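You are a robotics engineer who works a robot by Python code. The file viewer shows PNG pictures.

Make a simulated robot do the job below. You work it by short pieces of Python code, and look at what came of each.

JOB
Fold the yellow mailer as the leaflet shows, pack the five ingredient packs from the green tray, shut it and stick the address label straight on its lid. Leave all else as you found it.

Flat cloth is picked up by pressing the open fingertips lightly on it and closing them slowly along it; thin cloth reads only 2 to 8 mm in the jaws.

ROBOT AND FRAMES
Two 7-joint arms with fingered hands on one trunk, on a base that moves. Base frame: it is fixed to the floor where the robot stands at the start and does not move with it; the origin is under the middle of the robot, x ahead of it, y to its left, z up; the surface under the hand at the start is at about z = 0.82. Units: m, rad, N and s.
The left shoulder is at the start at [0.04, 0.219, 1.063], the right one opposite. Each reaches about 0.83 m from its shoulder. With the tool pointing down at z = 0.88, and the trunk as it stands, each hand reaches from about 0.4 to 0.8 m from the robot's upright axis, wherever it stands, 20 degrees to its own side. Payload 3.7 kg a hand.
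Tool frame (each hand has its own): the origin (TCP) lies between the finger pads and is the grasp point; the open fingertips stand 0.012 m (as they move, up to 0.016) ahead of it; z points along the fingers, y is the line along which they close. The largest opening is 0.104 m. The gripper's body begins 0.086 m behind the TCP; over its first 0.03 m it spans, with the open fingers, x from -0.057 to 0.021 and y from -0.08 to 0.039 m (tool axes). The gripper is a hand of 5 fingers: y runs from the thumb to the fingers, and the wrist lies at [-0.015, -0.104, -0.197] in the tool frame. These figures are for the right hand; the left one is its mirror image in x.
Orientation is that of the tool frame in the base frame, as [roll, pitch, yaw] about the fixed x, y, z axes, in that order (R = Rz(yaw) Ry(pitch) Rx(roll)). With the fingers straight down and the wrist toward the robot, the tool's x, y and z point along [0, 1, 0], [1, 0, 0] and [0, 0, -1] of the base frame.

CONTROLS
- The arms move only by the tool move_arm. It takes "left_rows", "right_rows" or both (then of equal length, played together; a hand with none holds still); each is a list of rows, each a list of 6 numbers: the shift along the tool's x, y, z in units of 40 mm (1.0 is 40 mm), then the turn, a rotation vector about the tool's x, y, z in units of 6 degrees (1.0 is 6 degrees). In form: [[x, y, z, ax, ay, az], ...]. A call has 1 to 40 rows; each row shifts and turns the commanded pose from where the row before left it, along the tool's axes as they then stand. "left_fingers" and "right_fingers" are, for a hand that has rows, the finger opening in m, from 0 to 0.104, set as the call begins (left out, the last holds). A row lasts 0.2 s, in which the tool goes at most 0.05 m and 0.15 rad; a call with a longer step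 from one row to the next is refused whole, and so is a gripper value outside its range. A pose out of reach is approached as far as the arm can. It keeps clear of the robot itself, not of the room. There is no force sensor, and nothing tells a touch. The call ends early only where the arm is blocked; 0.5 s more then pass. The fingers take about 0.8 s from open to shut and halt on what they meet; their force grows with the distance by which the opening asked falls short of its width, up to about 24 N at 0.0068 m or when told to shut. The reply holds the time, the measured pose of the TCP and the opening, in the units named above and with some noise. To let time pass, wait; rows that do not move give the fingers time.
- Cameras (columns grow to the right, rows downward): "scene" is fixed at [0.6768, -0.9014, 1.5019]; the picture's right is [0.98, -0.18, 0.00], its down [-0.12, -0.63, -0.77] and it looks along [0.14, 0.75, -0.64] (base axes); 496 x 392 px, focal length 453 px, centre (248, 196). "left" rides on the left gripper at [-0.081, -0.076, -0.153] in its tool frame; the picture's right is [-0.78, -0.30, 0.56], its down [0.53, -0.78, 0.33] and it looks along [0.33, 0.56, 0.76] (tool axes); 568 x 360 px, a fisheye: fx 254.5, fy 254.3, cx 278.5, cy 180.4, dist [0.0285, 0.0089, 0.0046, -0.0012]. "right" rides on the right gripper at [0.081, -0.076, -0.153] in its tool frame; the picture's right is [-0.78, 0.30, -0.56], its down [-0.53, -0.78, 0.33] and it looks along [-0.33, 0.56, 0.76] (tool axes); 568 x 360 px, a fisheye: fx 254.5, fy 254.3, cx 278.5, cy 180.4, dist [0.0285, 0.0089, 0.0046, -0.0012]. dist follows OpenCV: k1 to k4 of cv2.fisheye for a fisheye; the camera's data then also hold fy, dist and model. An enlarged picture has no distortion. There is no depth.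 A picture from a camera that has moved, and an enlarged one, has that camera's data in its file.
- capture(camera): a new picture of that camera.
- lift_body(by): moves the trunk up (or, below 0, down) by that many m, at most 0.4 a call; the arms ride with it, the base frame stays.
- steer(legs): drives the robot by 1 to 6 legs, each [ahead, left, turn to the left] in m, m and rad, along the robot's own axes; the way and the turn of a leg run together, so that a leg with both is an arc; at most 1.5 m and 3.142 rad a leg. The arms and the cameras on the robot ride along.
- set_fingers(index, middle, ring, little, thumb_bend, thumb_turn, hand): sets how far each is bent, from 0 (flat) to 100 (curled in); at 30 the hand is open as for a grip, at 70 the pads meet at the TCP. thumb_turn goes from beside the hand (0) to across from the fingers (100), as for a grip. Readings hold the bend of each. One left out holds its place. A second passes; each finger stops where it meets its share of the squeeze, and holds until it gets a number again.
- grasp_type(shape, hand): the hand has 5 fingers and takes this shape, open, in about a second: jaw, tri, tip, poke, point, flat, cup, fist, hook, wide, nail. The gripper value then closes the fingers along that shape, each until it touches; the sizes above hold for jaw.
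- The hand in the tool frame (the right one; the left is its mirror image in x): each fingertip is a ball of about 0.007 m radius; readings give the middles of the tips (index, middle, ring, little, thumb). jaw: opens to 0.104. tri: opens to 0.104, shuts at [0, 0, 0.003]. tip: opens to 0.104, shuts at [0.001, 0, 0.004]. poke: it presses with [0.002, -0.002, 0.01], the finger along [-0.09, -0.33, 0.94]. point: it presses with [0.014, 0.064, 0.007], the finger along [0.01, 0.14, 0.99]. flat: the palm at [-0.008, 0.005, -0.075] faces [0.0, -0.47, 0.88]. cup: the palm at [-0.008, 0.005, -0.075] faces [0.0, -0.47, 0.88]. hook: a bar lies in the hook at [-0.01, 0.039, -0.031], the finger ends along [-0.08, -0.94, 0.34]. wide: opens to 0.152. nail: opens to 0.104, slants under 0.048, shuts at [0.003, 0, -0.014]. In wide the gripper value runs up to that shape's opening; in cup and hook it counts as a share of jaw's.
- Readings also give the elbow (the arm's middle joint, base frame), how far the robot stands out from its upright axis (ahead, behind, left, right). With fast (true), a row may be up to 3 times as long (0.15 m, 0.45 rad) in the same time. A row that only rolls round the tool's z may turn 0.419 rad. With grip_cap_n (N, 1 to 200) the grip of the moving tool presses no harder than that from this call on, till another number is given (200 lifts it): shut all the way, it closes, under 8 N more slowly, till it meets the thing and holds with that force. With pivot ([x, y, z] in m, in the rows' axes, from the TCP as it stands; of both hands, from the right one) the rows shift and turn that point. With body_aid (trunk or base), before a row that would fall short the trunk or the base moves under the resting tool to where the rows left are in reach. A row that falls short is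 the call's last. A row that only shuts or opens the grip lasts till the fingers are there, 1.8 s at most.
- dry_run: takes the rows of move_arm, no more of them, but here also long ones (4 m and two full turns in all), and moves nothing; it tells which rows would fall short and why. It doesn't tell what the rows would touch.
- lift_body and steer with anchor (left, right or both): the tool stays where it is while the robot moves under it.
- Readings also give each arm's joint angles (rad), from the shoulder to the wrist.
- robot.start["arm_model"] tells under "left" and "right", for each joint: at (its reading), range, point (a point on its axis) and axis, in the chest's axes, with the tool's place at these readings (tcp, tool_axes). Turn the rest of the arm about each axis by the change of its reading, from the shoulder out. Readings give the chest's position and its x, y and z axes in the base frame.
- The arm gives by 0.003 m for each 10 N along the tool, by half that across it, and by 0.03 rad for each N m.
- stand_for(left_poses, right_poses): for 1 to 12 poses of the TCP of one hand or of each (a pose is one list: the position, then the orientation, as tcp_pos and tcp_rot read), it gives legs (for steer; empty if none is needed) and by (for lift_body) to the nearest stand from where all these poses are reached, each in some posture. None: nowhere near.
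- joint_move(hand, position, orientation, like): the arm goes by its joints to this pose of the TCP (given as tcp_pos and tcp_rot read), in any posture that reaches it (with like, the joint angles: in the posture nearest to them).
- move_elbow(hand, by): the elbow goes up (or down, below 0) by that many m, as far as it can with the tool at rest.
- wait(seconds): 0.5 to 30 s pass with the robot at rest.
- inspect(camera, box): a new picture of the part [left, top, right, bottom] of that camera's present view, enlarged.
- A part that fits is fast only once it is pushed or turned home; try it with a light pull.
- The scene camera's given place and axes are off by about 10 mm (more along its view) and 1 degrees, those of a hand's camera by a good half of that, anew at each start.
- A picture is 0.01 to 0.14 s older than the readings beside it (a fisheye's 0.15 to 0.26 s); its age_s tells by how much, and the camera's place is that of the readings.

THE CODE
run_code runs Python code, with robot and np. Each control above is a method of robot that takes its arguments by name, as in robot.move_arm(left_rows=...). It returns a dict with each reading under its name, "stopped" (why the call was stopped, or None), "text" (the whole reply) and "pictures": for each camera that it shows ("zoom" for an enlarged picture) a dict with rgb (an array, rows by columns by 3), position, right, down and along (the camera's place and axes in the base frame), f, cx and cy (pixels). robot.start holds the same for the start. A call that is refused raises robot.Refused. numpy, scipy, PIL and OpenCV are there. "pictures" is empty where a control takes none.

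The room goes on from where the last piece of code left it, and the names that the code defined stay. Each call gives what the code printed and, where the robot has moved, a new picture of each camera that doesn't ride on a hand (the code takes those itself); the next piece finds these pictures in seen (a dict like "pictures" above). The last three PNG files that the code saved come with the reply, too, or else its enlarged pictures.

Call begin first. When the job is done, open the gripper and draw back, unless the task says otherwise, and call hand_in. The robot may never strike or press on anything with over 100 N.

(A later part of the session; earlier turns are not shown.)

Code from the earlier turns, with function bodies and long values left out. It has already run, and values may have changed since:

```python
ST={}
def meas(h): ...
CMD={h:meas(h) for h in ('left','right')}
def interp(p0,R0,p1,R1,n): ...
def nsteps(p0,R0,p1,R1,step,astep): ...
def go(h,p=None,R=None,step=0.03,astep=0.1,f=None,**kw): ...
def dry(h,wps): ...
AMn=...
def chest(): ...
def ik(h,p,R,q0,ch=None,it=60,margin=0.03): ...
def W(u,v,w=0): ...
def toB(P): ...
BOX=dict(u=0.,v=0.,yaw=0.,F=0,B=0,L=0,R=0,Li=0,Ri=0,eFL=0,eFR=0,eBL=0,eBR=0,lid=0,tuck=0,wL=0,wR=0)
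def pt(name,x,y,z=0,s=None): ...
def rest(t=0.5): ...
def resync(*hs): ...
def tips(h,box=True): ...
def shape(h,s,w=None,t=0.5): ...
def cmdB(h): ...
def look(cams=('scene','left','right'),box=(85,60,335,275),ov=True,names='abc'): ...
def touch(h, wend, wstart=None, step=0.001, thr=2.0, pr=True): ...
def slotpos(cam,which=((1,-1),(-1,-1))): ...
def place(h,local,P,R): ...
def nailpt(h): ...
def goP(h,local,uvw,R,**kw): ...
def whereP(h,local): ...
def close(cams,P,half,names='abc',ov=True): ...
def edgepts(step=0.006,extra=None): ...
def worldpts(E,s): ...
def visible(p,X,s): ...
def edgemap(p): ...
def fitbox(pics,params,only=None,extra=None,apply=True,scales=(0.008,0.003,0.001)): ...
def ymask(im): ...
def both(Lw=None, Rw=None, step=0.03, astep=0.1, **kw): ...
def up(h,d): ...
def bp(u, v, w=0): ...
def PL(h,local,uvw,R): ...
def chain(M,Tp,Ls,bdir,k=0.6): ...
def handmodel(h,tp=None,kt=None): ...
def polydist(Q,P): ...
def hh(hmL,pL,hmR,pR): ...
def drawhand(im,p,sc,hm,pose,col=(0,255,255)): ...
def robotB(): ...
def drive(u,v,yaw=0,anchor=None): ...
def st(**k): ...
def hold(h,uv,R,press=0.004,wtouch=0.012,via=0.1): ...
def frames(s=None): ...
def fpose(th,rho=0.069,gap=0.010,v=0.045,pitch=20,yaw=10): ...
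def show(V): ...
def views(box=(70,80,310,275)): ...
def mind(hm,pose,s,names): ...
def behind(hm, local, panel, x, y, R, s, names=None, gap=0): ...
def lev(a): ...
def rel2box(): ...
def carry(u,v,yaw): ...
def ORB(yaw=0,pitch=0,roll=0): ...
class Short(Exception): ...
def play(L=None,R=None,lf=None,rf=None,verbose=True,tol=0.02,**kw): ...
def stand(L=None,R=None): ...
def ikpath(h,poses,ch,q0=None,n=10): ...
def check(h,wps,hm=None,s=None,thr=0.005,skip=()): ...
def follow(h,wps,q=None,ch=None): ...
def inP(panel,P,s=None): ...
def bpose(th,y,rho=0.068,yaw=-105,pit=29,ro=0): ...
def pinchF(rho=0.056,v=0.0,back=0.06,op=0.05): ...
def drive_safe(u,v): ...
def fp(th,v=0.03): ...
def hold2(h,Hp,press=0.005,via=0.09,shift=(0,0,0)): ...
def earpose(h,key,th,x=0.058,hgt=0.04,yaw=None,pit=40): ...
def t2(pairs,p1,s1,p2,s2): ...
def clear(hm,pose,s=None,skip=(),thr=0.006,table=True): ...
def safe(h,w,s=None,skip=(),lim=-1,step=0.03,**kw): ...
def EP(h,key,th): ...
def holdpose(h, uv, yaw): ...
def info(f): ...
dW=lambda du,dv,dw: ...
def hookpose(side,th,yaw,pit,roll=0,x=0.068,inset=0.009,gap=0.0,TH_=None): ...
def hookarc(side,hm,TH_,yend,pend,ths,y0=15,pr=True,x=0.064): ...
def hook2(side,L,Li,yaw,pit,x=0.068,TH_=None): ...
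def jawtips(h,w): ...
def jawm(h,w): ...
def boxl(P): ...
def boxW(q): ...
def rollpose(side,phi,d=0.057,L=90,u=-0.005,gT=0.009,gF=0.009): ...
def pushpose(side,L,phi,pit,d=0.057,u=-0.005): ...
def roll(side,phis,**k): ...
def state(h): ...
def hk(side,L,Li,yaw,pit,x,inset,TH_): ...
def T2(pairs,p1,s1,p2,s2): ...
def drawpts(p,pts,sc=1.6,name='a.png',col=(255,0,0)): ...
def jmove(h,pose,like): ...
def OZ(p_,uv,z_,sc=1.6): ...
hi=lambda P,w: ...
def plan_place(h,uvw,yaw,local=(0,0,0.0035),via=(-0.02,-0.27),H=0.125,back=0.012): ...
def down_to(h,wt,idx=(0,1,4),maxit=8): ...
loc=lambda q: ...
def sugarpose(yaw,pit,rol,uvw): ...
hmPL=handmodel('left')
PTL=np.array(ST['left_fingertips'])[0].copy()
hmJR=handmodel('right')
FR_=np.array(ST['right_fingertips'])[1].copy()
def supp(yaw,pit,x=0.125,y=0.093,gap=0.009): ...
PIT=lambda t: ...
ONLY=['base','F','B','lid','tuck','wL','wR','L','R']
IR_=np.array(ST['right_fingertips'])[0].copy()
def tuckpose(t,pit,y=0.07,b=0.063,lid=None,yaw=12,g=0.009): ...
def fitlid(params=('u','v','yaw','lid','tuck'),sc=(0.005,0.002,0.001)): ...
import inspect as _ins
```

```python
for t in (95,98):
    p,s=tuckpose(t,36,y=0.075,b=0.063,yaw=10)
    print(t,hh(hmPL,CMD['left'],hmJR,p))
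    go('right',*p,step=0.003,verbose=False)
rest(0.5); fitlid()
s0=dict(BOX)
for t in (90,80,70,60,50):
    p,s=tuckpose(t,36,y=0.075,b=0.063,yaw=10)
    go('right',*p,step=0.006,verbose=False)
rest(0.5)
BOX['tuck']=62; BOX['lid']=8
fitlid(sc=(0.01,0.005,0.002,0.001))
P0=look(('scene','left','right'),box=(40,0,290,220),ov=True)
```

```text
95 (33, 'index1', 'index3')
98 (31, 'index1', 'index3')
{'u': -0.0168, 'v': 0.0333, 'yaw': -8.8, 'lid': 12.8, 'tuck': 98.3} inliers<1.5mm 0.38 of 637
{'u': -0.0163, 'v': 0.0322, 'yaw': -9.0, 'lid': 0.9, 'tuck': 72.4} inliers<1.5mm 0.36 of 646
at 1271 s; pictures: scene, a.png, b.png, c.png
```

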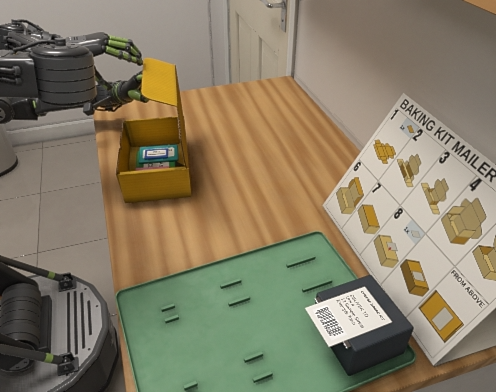

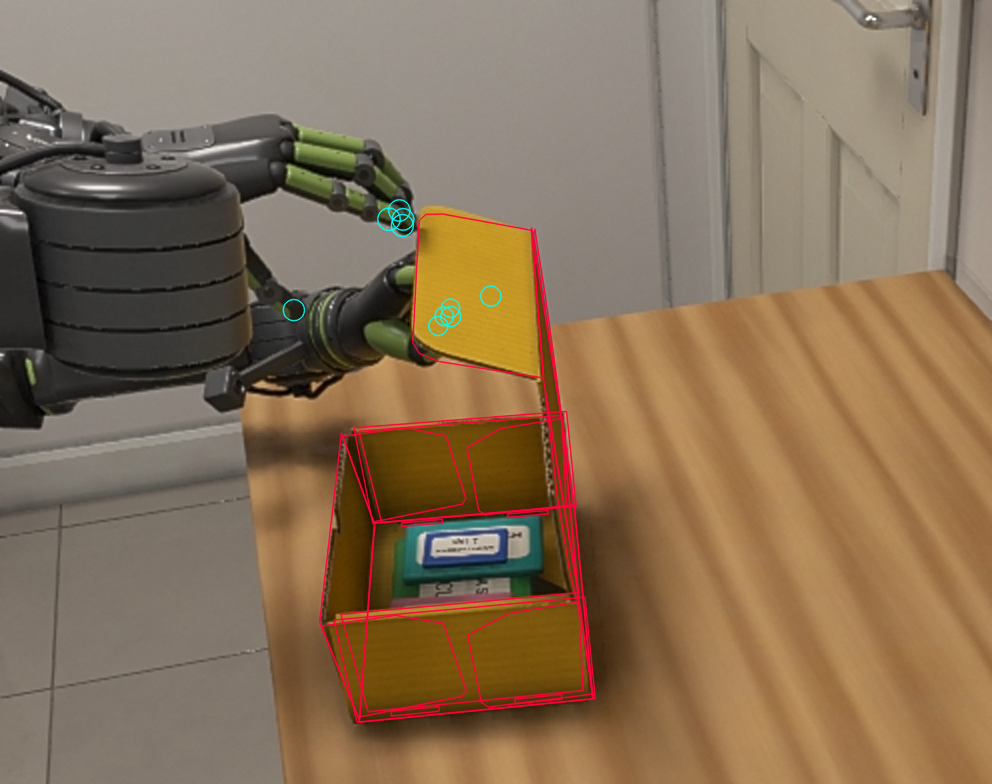

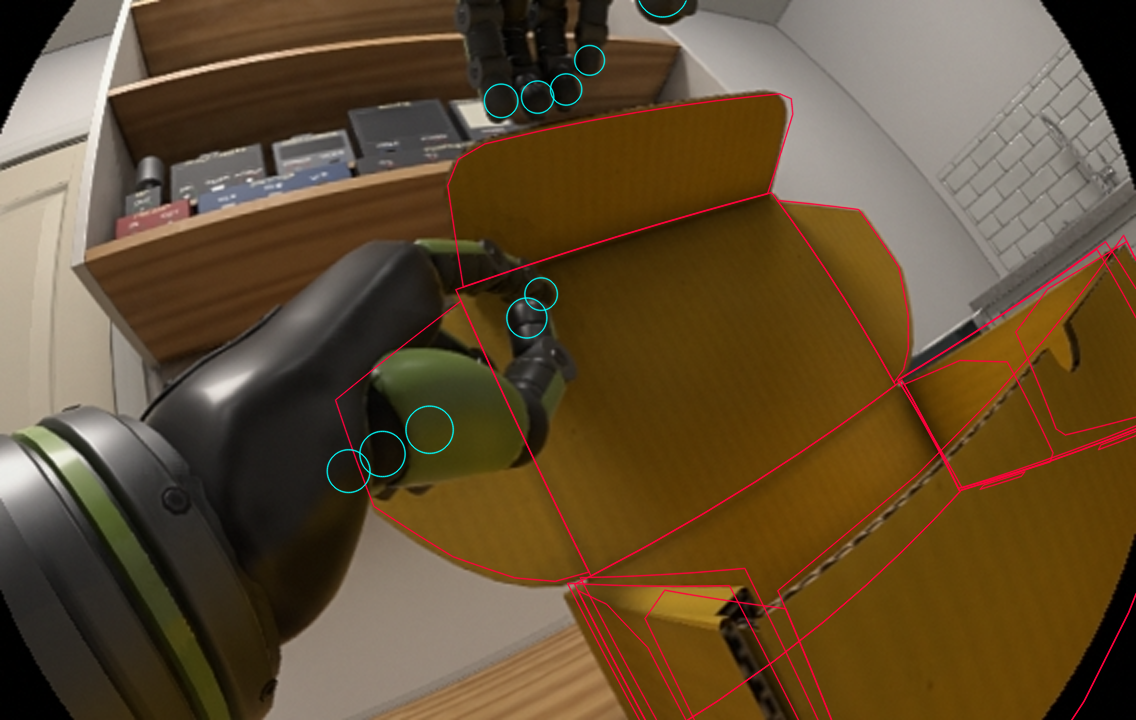

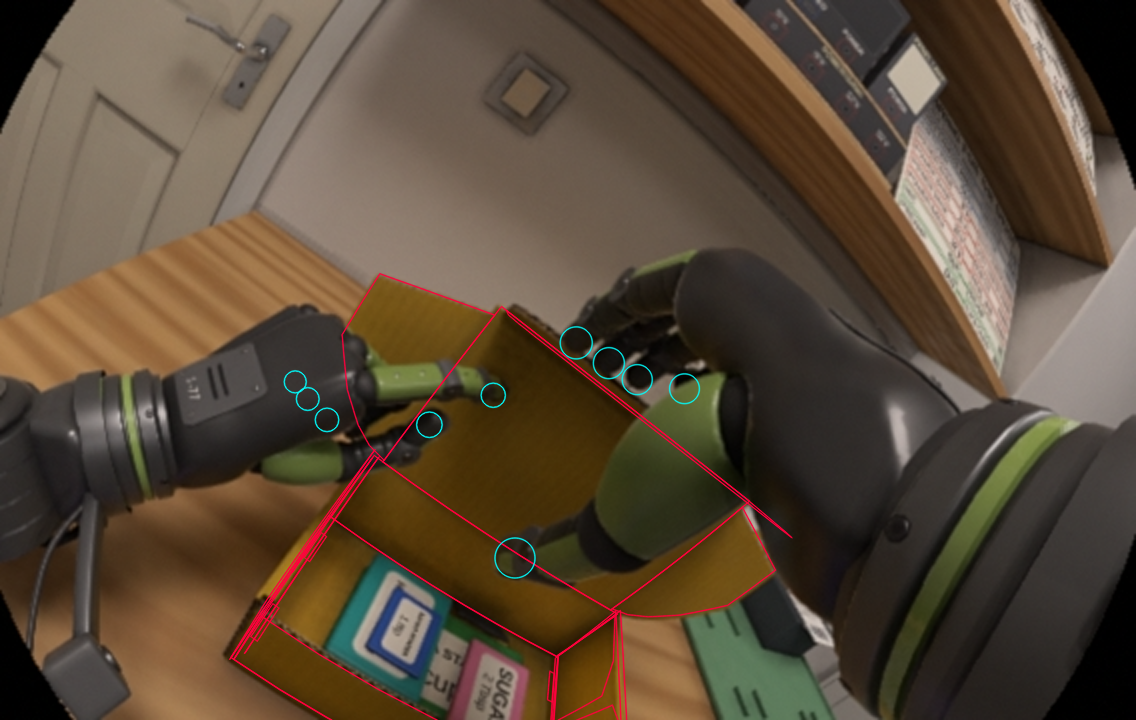

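```python
pR,RR=CMD['right']; pL,RL=CMD['left']
safe('right',[(pR+dW(-0.03,0,0.02),RR),(pR+dW(-0.07,-0.12,0.02),RR)])
safe('left',[(pL-RL[:,2]*0.03,RL),(pL-RL[:,2]*0.12+dW(0,0,0.01),RL)],lim=-3)
shape('left','poke')
hmKL=handmodel('left'); print(np.round(ST['left_fingertips'],4))
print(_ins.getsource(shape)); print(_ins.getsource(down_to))
rest(0.5); fitlid(sc=(0.005,0.002,0.001))
P0=look(('scene','left','right'),box=(40,0,290,220),ov=True)
```

```text
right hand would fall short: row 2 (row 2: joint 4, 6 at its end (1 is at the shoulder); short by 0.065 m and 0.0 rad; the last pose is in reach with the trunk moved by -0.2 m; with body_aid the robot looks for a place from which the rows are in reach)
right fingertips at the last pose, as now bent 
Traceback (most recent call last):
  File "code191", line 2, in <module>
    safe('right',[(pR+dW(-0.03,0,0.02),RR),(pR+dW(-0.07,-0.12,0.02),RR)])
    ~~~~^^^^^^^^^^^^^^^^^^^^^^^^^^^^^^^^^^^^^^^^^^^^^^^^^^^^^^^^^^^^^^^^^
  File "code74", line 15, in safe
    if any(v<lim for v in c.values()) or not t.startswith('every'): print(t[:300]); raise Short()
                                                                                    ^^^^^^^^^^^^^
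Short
at 1271 s; pictures: scene
```

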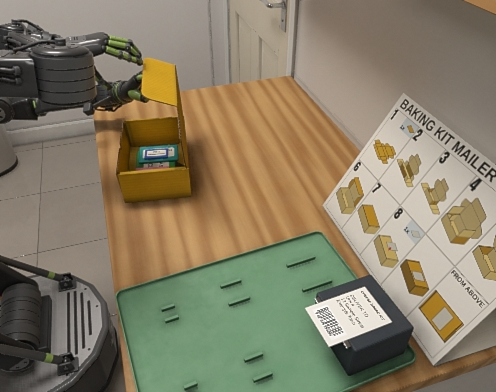

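```python
hmPR=(hmPL[0]*[-1,1,1,1],hmPL[1]); PTR=PTL*[-1,1,1]
def wingpose(side,phi,yaw,pit,rol=0,x=0.06,y=0.075,g=0.009,lid=None):
    k='w'+side; s=st(**{k:phi}) if lid is None else st(**{k:phi,'lid':lid})
    h='right' if side=='R' else 'left'; sg=1 if side=='R' else -1
    return place(h,PTR if side=='R' else PTL,pt(k,x,sg*y,-g,s),ORB(sg*yaw,pit,sg*rol)),s
def minclear(hm,pose,s,ign=('index3',)):
    c=clear(hm,pose,s,thr=0.04); c={k:v for k,v in c.items() if k.split('-')[0] not in ign}
    return min(c.items(),key=lambda kv:kv[1]) if c else ('',40)
for phi in (0,30,60,90,118):
    res=[]
    for yaw in (10,25,40,55,70,85,100,115):
        for pit in (15,35,55,75):
            p,s=wingpose('R',phi,yaw,pit)
            c=clear(hmPR,p,s,thr=0.04); i3=c.get('index3-wR',9)
            m=minclear(hmPR,p,s); res.append((m[1],i3,yaw,pit,m[0]))
    res.sort(reverse=True); print(phi,res[:9])
print(AMn['right']['rng'].round(2))
```

```text
0 [(5.6, 0.0, 115, 55, 'index2-wR'), (4.4, 0.0, 115, 35, 'index2-wR'), (2.5, 0.0, 115, 15, 'index2-wR'), (2.5, 0.0, 100, 55, 'index2-wR'), (2.1, 0.0, 100, 35, 'index2-wR'), (1.4, 0.0, 100, 15, 'index2-wR'), (0.4, -0.0, 115, 75, 'wrist-tray'), (0.4, 0.0, 100, 75, 'wrist-tray'), (0.2, 0.0, 85, 15, 'index2-wR')]
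30 [(10.4, 0.0, 115, 55, 'index2-wR'), (8.3, 0.0, 100, 55, 'index2-wR'), (7.7, -0.0, 115, 35, 'index2-wR'), (6.2, -0.0, 100, 35, 'index2-wR'), (5.6, 0.0, 85, 55, 'index2-wR'), (4.3, -0.0, 85, 35, 'index2-wR'), (4.0, -0.0, 115, 15, 'index2-wR'), (3.4, -0.0, 100, 15, 'index2-wR'), (2.5, 0.0, 70, 55, 'index2-wR')]
60 [(12.1, -0.0, 115, 55, 'index2-wR'), (11.6, -0.0, 100, 55, 'index2-wR'), (10.2, -0.0, 85, 55, 'index2-wR'), (8.7, -0.0, 115, 35, 'index2-wR'), (8.4, -0.0, 100, 35, 'index2-wR'), (8.2, -0.0, 70, 55, 'index2-wR'), (7.5, -0.0, 85, 35, 'index2-wR'), (6.0, -0.0, 70, 35, 'index2-wR'), (5.5, -0.0, 55, 55, 'index2-wR')]
90 [(11.9, -0.0, 85, 55, 'index2-wR'), (11.6, -0.0, 100, 55, 'index2-wR'), (11.4, -0.0, 70, 55, 'index2-wR'), (10.4, -0.0, 115, 55, 'index2-wR'), (10.1, -0.0, 55, 55, 'index2-wR'), (9.2, -0.0, 40, 75, 'index2-wR'), (8.5, -0.0, 85, 35, 'index2-wR'), (8.2, -0.0, 100, 35, 'index2-wR'), (8.2, -0.0, 70, 35, 'index2-wR')]
118 [(11.7, -0.0, 55, 55, 'index2-wR'), (11.5, -0.0, 70, 55, 'index2-wR'), (11.1, -0.0, 40, 55, 'index2-wR'), (10.4, -0.0, 85, 55, 'index2-wR'), (9.6, -0.0, 25, 55, 'index2-wR'), (8.9, -0.0, 40, 75, 'thumb1-R'), (8.6, -0.0, 100, 55, 'index2-wR'), (8.2, -0.0, 55, 35, 'index2-wR'), (8.0, -0.0, 70, 35, 'index2-wR')]
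[[-1.15  2.97]
 [-0.4   2.57]
 [-2.57  2.57]
 [ 0.03  2.51]
 [-2.86  2.86]
 [-2.01  2.01]
 [-3.    3.  ]]
at 1271 s; pictures: none, as the robot has not moved
```

```python
WY=lambda phi: np.interp(phi,[0,30,60,90,120],[98,88,75,62,52])
pR,RR=CMD['right']; Bx=frames()['base'][:3,:3]
p0,s=wingpose('R',0,WY(0),48,g=0.03)
w1=(pR+dW(-0.012,0,0.012),RR)
w2=PL('right',IR_,(-0.075,-0.10,0.26),ORB(45,42))
w3=PL('right',IR_,(-0.04,-0.23,0.2),ORB(75,46))
w4=(p0[0]-Bx[:,1]*0.05,p0[1])
print(check('right',[w1,w2,w3],thr=0.012))
W_=[w1,w2,w3,w4,p0]+[wingpose('R',f,WY(f),48)[0] for f in (0,30,60,90,118)]
for q,e in follow('right',W_): print(q.round(2),round(e,4))
print(dry('right',W_)[:300])
```

```text
{}
[ 1.5   0.23 -1.73  2.27  0.2  -1.98  1.81] 0.0
[ 2.14  1.67 -2.52  2.38 -0.52 -0.13  1.79] 0.0001
[ 1.74  1.23 -2.46  1.27  0.42  1.25  0.9 ] 0.0001
[ 1.31  0.62 -2.54  0.36  0.75  1.84  0.93] 0.0581
[ 1.32  0.55 -2.54  0.36  0.77  1.78  0.96] 0.0436
[ 1.3   0.55 -2.54  0.36  0.77  1.8   0.95] 0.0285
[ 1.43  0.72 -2.54  0.77  0.74  1.55  0.82] 0.0
[ 1.59  0.96 -2.53  1.34  0.79  1.13  0.59] 0.0
[ 1.56  1.11 -2.43  1.69  1.03  0.81  0.26] 0.0001
[ 1.42  1.14 -2.26  1.87  1.41  0.68 -0.16] 0.0001
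right hand would fall short: row 2, 3, 4, 5, 6, 7, 8, 9, 10 (row 2: joint 4 at its end (1 is at the shoulder); short by 0.158 m and 0.419 rad; another posture of the arm reaches the last pose; with body_aid the robot looks for a place from which the rows are in reach)
right fingertips at the last po
at 1271 s; pictures: scene
```

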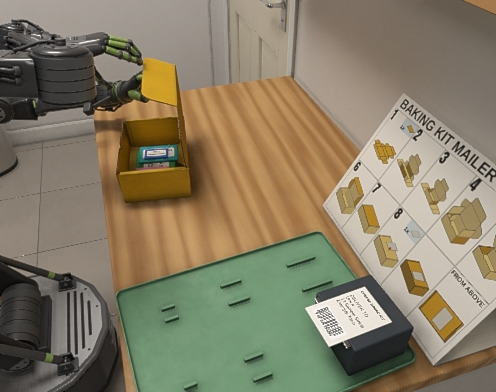

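```python
u0,v0=robotB()[:2]; print(u0,v0)
d=W(-0.70,v0)-W(u0,v0)
for h in CMD:
    out={}
    for k in np.linspace(0,1,15):
        for a,b in clear(handmodel(h),(CMD[h][0]+d*k,CMD[h][1]),thr=0.015).items(): out[a]=min(b,out.get(a,99))
    print(h,out, clear(handmodel(h),CMD[h],thr=0.015))
```

```text
-0.5089660921494945 0.08804546064419394
left {} {}
right {'middle3-tuck': 7.0, 'ring3-tuck': 8.5, 'index3-tuck': 8.2} {'middle3-tuck': 7.0, 'ring3-tuck': 8.5, 'index3-tuck': 8.2}
at 1271 s; pictures: none, as the robot has not moved
```

```python
drive(-0.70,v0)
shape('left','poke'); shape('right','point')
hmKL=handmodel('left'); print(np.round(ST['left_fingertips'],4)); print(np.round(ST['right_fingertips'],4))
hmPR=handmodel('right')
rest(0.5); resync(); fitlid(sc=(0.005,0.002,0.001))
P0=look(('scene','left','right'),box=(40,0,290,220),ov=True)
print(tips('left'),tips('right'))
```

```text
drive None [-0.7011  0.0885] -0.7090012874289915
[[-0.0025 -0.0014  0.0015]
 [ 0.0094 -0.0037 -0.047 ]
 [ 0.0251 -0.0065 -0.056 ]
 [ 0.038  -0.0079 -0.0609]
 [-0.0061 -0.0037 -0.0412]]
[[ 0.0136  0.0611  0.0005]
 [-0.0096 -0.0074 -0.0569]
 [-0.025  -0.0098 -0.0619]
 [-0.0369 -0.0099 -0.0675]
 [ 0.0175  0.0309 -0.027 ]]
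{'u': -0.0155, 'v': 0.0299, 'yaw': -7.5, 'lid': 0.0, 'tuck': 73.0} inliers<1.5mm 0.27 of 651
[[-0.1626  0.13    0.1361]
 [-0.1857  0.1729  0.1475]
 [-0.1805  0.1905  0.1473]
 [-0.1744  0.2029  0.1473]
 [-0.1934  0.1583  0.1458]] [[-0.2029  0.1185  0.2738]
 [-0.2915  0.0932  0.2802]
 [-0.296   0.0777  0.2828]
 [-0.2991  0.0657  0.2873]
 [-0.2435  0.1214  0.2784]]
at 1279 s; pictures: scene, a.png, b.png, c.png
```

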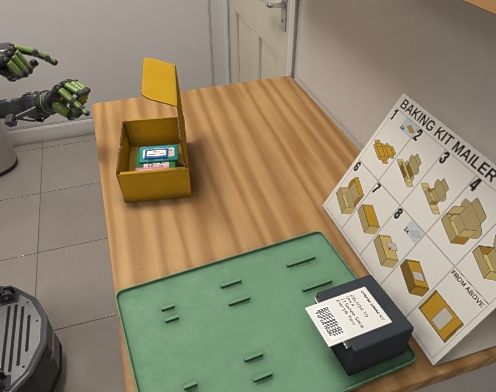

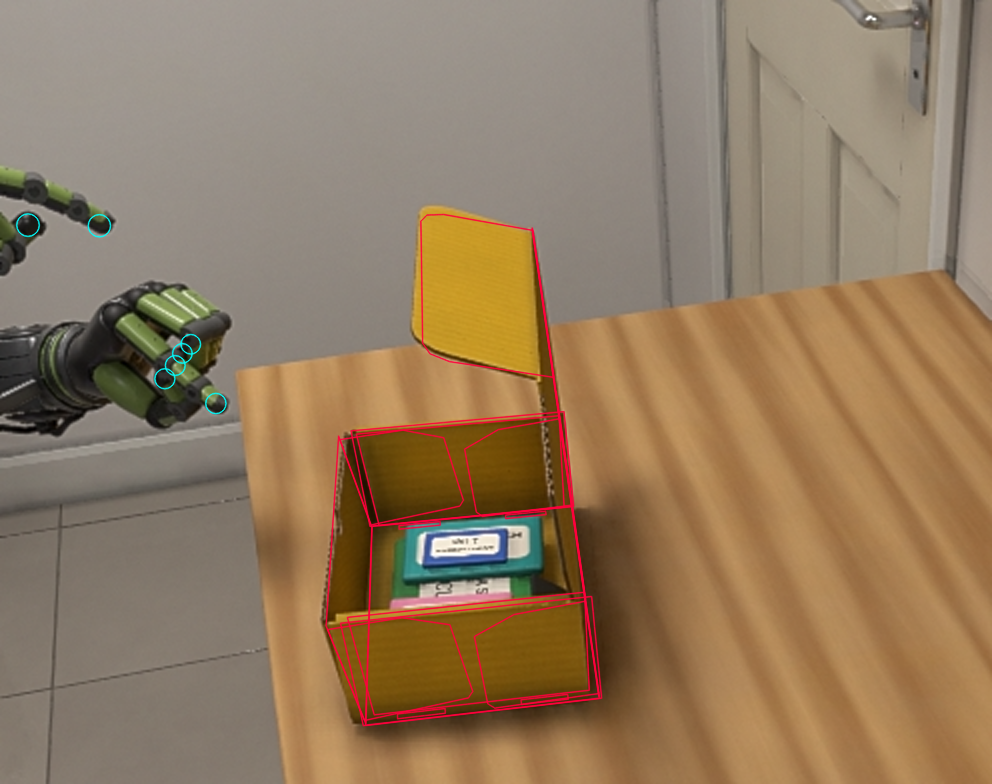

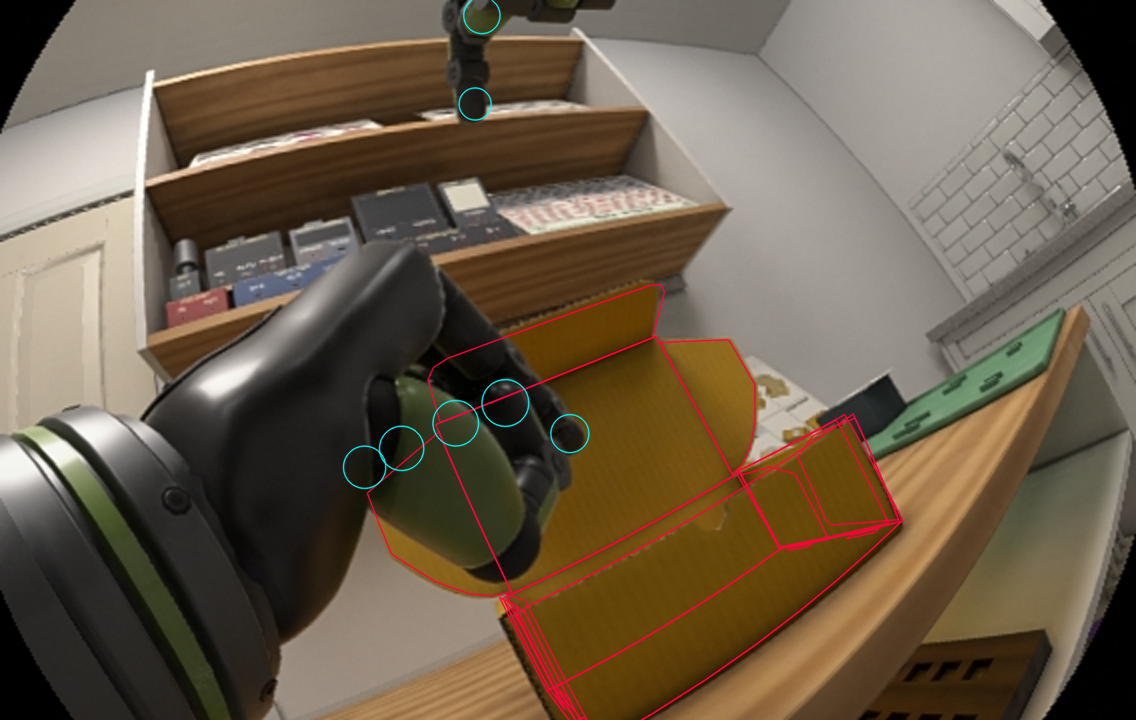

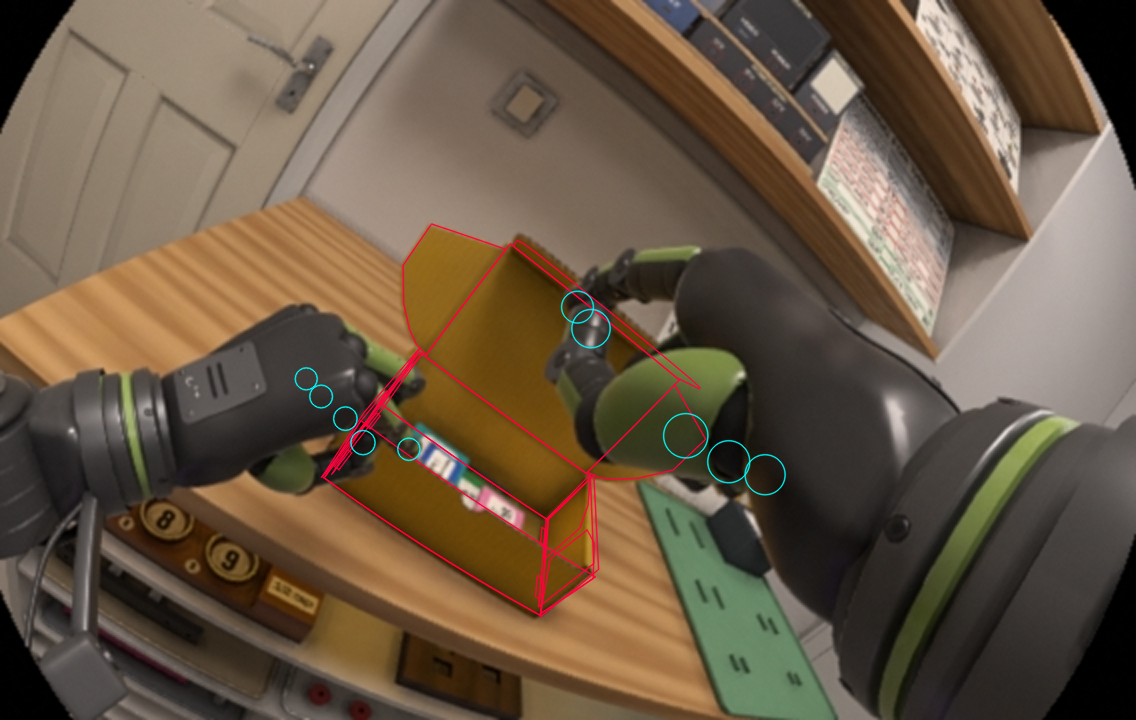

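```python
BOX.update(u=-0.0163,v=0.0322,yaw=-9.0,lid=1.0,tuck=71.5)
PKL=np.array([-0.0025,-0.0014,0.0015]); PKR=PKL*[-1,1,1]; hmKR=(hmKL[0]*[-1,1,1,1],hmKL[1])
def holdpose(h,yaw,pit,q=(-0.005,-0.008,0.0235),rol=0):
    return place(h,PKL if h=='left' else PKR,boxW(q),ORB(yaw,pit,rol))
for yaw in (0,-20,-40,-60):
    for pit in (0,10,20):
        p=holdpose('left',yaw,pit)
        print(yaw,pit,minclear(hmKL,p,st(wR=120),()),minclear(hmKL,p,st(wR=85,lid=35),()), hh(hmKL,p,hmPR,wingpose('R',120,52,48)[0]))
c0,C0=chest(); rb=robotB()
rng=np.random.default_rng(0)
def chat(u,v,dz=0): 
    c,C=chest(); return (c+W(u,v)-W(*robotB())+[0,0,dz],C)
def solve_path(h,poses,ch,n=12):
    m=AMn[h]; best=[]
    for k in range(n):
        q=rng.uniform(m['rng'][:,0]*0.7,m['rng'][:,1]*0.7); q,e=ik(h,*poses[0],q,ch,it=100)
        if e>1e-3: continue
        q0=q.copy(); mg=min((q-m['rng'][:,0]).min(),(m['rng'][:,1]-q).min()); ok=True; cur=poses[0]
        for w in poses[1:]:
            for p,R in interp(*cur,*w,nsteps(*cur,*w,0.03,0.1)):
                q,e=ik(h,p,R,q,ch); ok&=e<1e-3; mg=min(mg,(q-m['rng'][:,0]).min(),(m['rng'][:,1]-q).min())
            cur=w
        if ok: best.append((round(mg,2),q0.round(2),q.round(2)))
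    best.sort(key=lambda x:-x[0]); return best
poses=[(p0[0]-Bx[:,1]*0.04,p0[1]),p0]+[wingpose('R',f,WY(f),48)[0] for f in (0,30,60,90,120)]
for uv in [(-0.50,0.0),(-0.50,-0.06),(-0.48,-0.1)]:
    for dz in (0,-0.1):
        b=solve_path('right',poses,chat(*uv,dz),8); l=solve_path('left',[holdpose('left',-30,10)],chat(*uv,dz),8)
        print(uv,dz,b[:1],l[:1])
```

```text
0 0 ('index3-base', 16.5) ('wrist-tuck', -31.8) (46, 'cam', 'thumb2')
0 10 ('index3-base', 16.5) ('wrist-tuck', -20.4) (54, 'cam', 'thumb1')
0 20 ('index3-base', 16.5) ('wrist-tuck', 7.4) (68, 'cam', 'thumb1')
-20 0 ('index3-base', 16.5) ('wrist-tuck', -29.7) (63, 'palm', 'index3')
-20 10 ('index3-base', 16.5) ('wrist-tuck', -26.5) (66, 'palm', 'index3')
-20 20 ('thumb1-F', 15.5) ('wrist-tuck', 0.1) (72, 'palm', 'index3')
-40 0 ('index3-base', 16.5) ('wrist-tuck', -36.0) (58, 'palm', 'index3')
-40 10 ('index3-base', 16.5) ('wrist-tuck', -44.5) (64, 'palm', 'index3')
-40 20 ('thumb1-F', 12.5) ('wrist-tuck', -19.8) (74, 'index1', 'index3')
-60 0 ('wrist-tuck', -1.6) ('wrist-tuck', -44.3) (55, 'palm', 'index3')
-60 10 ('index3-base', 16.5) ('wrist-tuck', -33.8) (64, 'palm', 'index3')
-60 20 ('thumb1-F', 14.8) ('wrist-tuck', -12.9) (76, 'index1', 'index3')
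(-0.5, 0.0) 0 [] [(np.float64(0.7), array([ 0.63,  0.53, -1.03,  1.82,  0.49, -0.93,  0.43]), array([ 0.63,  0.53, -1.03,  1.82,  0.49, -0.93,  0.43]))]
(-0.5, 0.0) -0.1 [(np.float64(0.31), array([ 1.38,  0.63, -1.78,  0.5 ,  0.09,  1.67,  1.27]), array([ 0.31,  0.92, -0.6 ,  2.21,  0.59, -0.3 ,  0.36]))] [(np.float64(0.53), array([ 1.04,  0.64, -1.27,  1.98,  0.68, -1.02,  0.69]), array([ 1.04,  0.64, -1.27,  1.98,  0.68, -1.02,  0.69]))]
(-0.5, -0.06) 0 [(np.float64(0.15), array([ 1.07,  0.28, -0.  ,  0.18,  1.55, -1.81, -1.91]), array([-0.08, -0.19,  0.06,  1.99,  1.04, -0.97, -1.12]))] [(np.float64(0.65), array([ 0.97,  0.79, -1.48,  1.86,  0.54, -0.67,  0.73]), array([ 0.97,  0.79, -1.48,  1.86,  0.54, -0.67,  0.73]))]
(-0.5, -0.06) -0.1 [(np.float64(0.3), array([ 1.06,  0.58, -0.8 ,  0.77, -0.71,  1.53,  1.57]), array([ 1.3 ,  0.95, -1.8 ,  2.21, -0.64, -0.59,  1.9 ]))] [(np.float64(0.48), array([ 0.45,  0.39, -0.44,  2.03,  0.64, -1.38,  0.02]), array([ 0.45,  0.39, -0.44,  2.03,  0.64, -1.38,  0.02]))]
(-0.48, -0.1) 0 [(np.float64(0.48), array([ 1.02,  0.56, -1.22,  0.74, -0.38,  1.39,  1.27]), array([ 0.32,  0.66, -0.96,  2.03, -0.42, -0.31,  1.06]))] [(np.float64(0.57), array([ 0.63,  0.87, -1.09,  1.94,  0.64, -0.73,  0.42]), array([ 0.63,  0.87, -1.09,  1.94,  0.64, -0.73,  0.42]))]
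(-0.48, -0.1) -0.1 [(np.float64(0.26), array([ 0.93,  0.59, -0.7 ,  1.03, -0.79,  1.4 ,  1.68]), array([ 1.4 ,  0.8 , -1.95,  2.26, -0.59, -0.8 ,  1.9 ]))] [(np.float64(0.4), array([ 0.81,  0.93, -1.02,  2.11,  0.83, -0.94,  0.44]), array([ 0.81,  0.93, -1.02,  2.11,  0.83, -0.94,  0.44]))]
at 1279 s; pictures: none, as the robot has not moved
```

```python
ST_=(-0.49,-0.09); dS=W(*ST_)-W(*robotB()); ch=chat(*ST_)
preR=PL('right',PTR,(-0.06,-0.25,0.2),ORB(75,46)); preL=PL('left',PKL,(-0.15,0.06,0.14),ORB(-12,24))
qR,e=ik('right',*preR,[0.7,0.6,-1.1,1.4,-0.38,0.6,1.2],ch); print(qR.round(2),e)
qL,e=ik('left',*preL,[0.63,0.87,-1.09,1.94,0.64,-0.73,0.42],ch); print(qL.round(2),e)
print(toB(preR[0]-dS),toB(preL[0]-dS),toB(CMD['right'][0]),toB(CMD['left'][0]))
print(hh(hmKL,(preL[0]-dS,preL[1]),hmPR,CMD['right']),hh(hmKL,CMD['left'],hmPR,(preR[0]-dS,preR[1])))
```

```text
[ 0.49  1.28 -0.91  1.8  -0.16  0.69  1.22] 3.2840924322676854e-05
[-0.21  0.94 -0.33  2.48  0.25 -0.75  0.66] 0.044021754304333686
[-0.2754 -0.1171  0.1562] [-0.3596  0.2406  0.1419] [-0.2523  0.1037  0.2384] [-0.1615  0.1325  0.1379]
(80, 'wrist', 'cam') (216, 'thumb2', 'index3')
at 1279 s; pictures: none, as the robot has not moved
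```

```python
preL=PL('left',PKL,(-0.045,0.03,0.115),ORB(-12,22))
qL,e=ik('left',*preL,[0.63,0.87,-1.09,1.94,0.64,-0.73,0.42],ch); print(qL.round(2),e, clear(hmKL,preL,thr=0.03))
assert e<1e-3
jmove('right',(preR[0]-dS,preR[1]),qR)
jmove('left',(preL[0]-dS,preL[1]),qL)
print(tips('left')[0],tips('right')[0])
drive_safe(-0.70,-0.09)
drive_safe(*ST_)
rest(0.5); resync()
print(tips('left')[0],tips('right')[0])
P0=look(('scene','left','right'),box=(40,0,290,220),ov=True)
```

```text
[ 0.46  0.85 -0.88  2.29  0.16 -1.05  0.88] 9.292876648110005e-07 {}
None [0.524, 1.29, -0.944, 1.815, -0.145, 0.675, 1.215]
None [0.461, 0.866, -0.874, 2.295, 0.178, -1.042, 0.883]
[-0.2552  0.2085  0.1142] [-0.2691 -0.0711  0.2014]
drive None [-0.6984 -0.0857] -0.13604349229816926
drive None [-0.4901 -0.0955] -0.4798181693766628
[-0.0445  0.0244  0.1153] [-0.0589 -0.256   0.2002]
at 1298 s; pictures: scene, a.png, b.png, c.png
```

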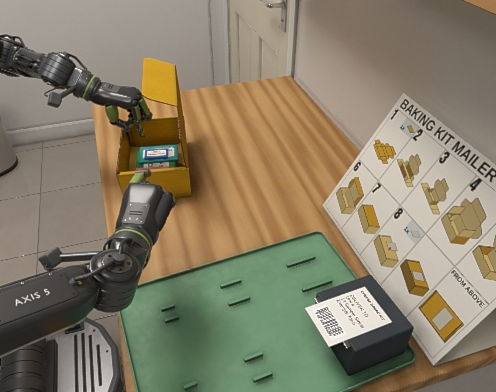

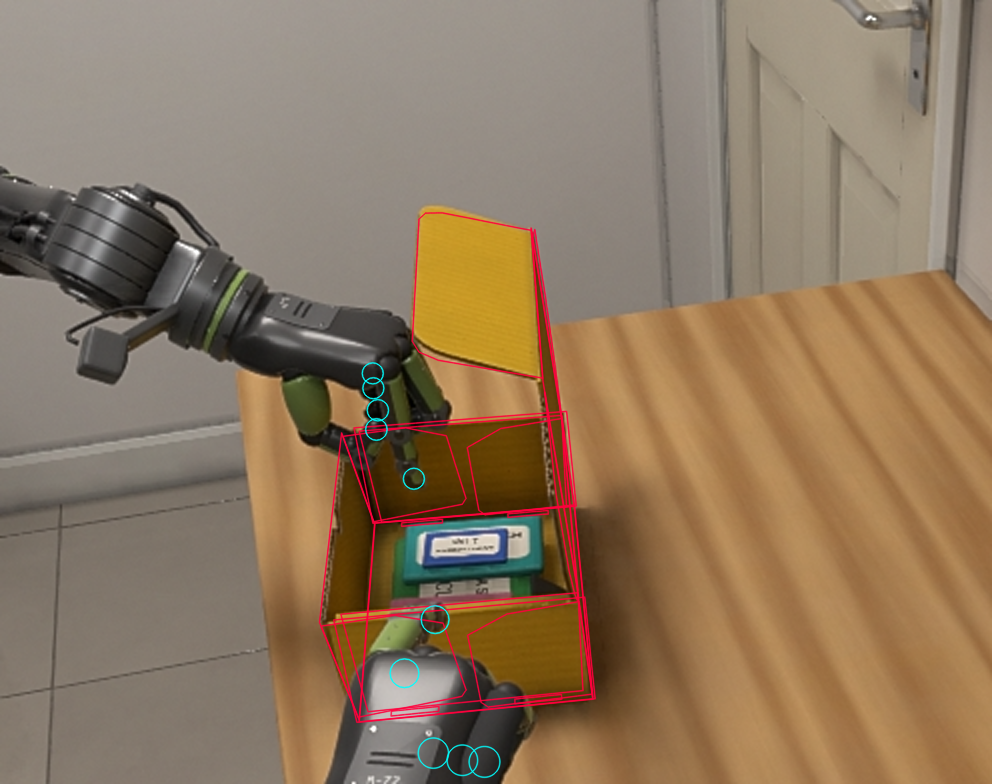

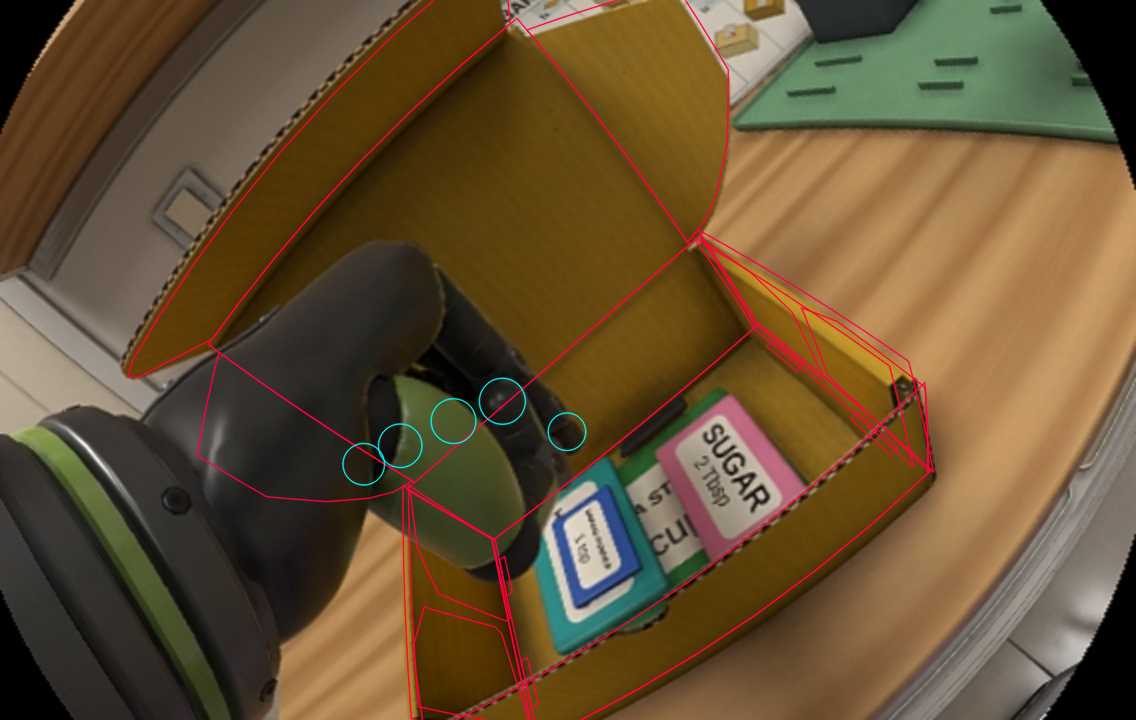

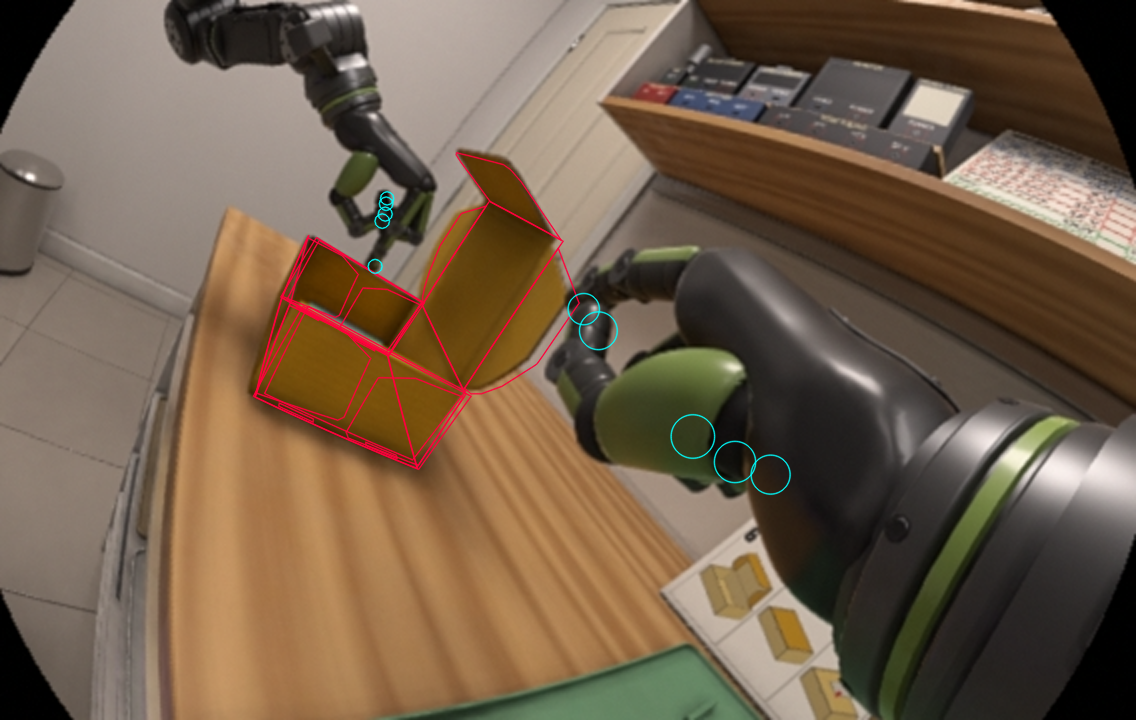

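```python
fitlid(('wL','wR','lid','tuck'),sc=(0.008,0.004,0.002,0.001))
Hp=holdpose('left',-10,23,q=(-0.005,-0.008,0.0235))
print(clear(hmKL,Hp,thr=0.02), minclear(hmKL,Hp,st(wR=85,lid=35),()))
safe('left',[(Hp[0]+[0,0,0.06],Hp[1]),(Hp[0]+[0,0,0.010],Hp[1])],step=0.015)
rest(0.5); print(boxl(W(*tips('left')[0])))
close(('left','scene'),boxW((-0.005,-0.008,0.02)),0.07,names='ab')
```

```text
{'wL': 1.5, 'wR': 7.4, 'lid': -0.2, 'tuck': 71.9} inliers<1.5mm 0.38 of 631
{'index3-base': 16.5, 'palm-F': 12.7, 'wrist-F': 13.3, 'thumb1-F': 11.6, 'index3-table': 18.5} ('thumb1-F', 11.6)
left pos [0.6356 0.0604 0.8575] err mm [-0.9 -1.1 -0.7] rot err deg [ 0.3 -0.2  0.1] w 0.0001
[-0.0059 -0.0092  0.0331]
at 1300 s; pictures: scene, a.png, b.png
```

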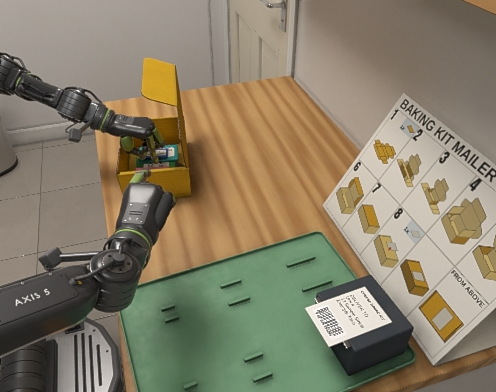

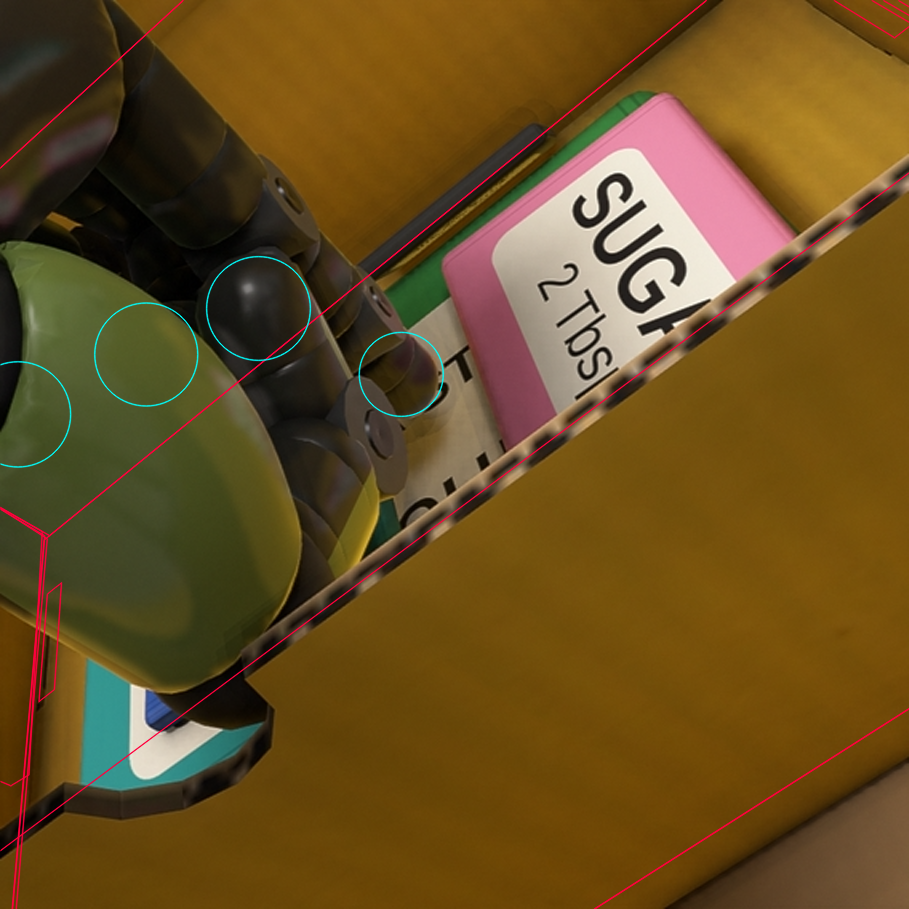

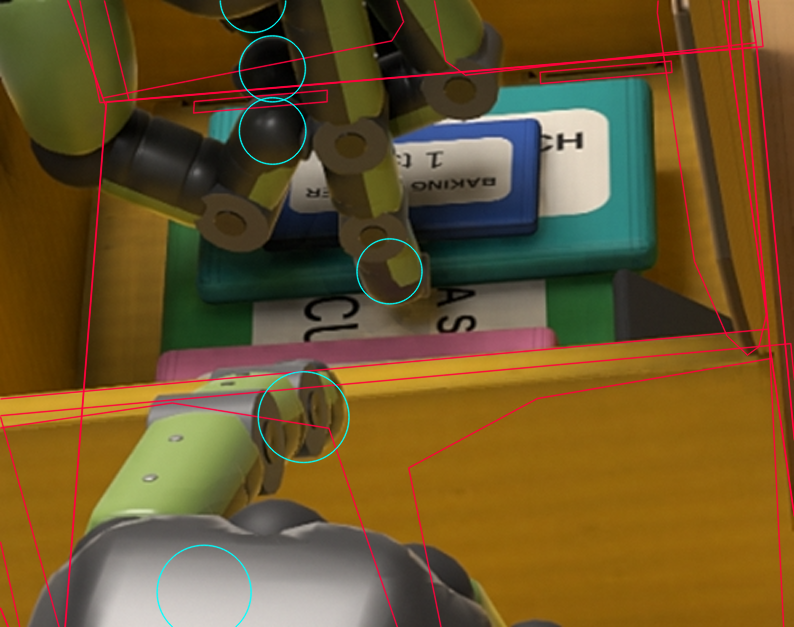

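```python
def press_down(h,maxd=0.02,target=0.0035,step=0.002):
    rest(0.5); off=tips(h)[0][2]-toB(CMD[h][0])[2]; tot=0
    while tot<maxd:
        go(h,CMD[h][0]-[0,0,step],verbose=False); tot+=step; 
        lag=tips(h)[0][2]-(toB(CMD[h][0])[2]+off); print(round(tot,4),'tip',boxl(W(*tips(h)[0])).round(4),'lag',round(lag*1000,1),'tcp',np.round((meas(h)[0]-CMD[h][0])*1000,1))
        if lag>target: break
press_down('left',0.018)
f0=BOX['wR']
p0,s=wingpose('R',f0,WY(f0),48,g=0.028)
safe('right',[(p0[0]-Bx[:,1]*0.05,p0[1]),p0],step=0.02)
rest(0.5); print(inP('wR',W(*tips('right')[0])))
P0=look(('scene','left','right'),box=(60,20,290,250),ov=True)
```

```text
0.002 tip [-0.0058 -0.0087  0.03  ] lag -1.2 tcp [-0.8 -0.7 -1.5]
0.004 tip [-0.0056 -0.0102  0.0295] lag 0.3 tcp [-0.7 -2.2 -0. ]
0.006 tip [-0.0052 -0.0082  0.0274] lag 0.2 tcp [-0.2 -0.2 -0.1]
0.008 tip [-0.0056 -0.008   0.024 ] lag -1.2 tcp [-0.6  0.  -1.5]
0.01 tip [-0.0072 -0.008   0.0242] lag 1.0 tcp [-2.2  0.1  0.7]
0.012 tip [-0.0056 -0.0091  0.0216] lag 0.4 tcp [-1.2 -0.6  1.5]
0.014 tip [-0.0037 -0.0094  0.0223] lag 3.2 tcp [-1.5 -0.8  3.4]
0.016 tip [-0.0011 -0.0089  0.0216] lag 4.5 tcp [-1.2 -1.1  5.3]
right pos [ 0.7406 -0.1514  0.9367] err mm [-0.6 -0.2  1.7] rot err deg [0.1 0.1 0.1] w 0.0
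[ 0.0606  0.0764 -0.0286]
at 1309 s; pictures: scene, a.png, b.png, c.png
```

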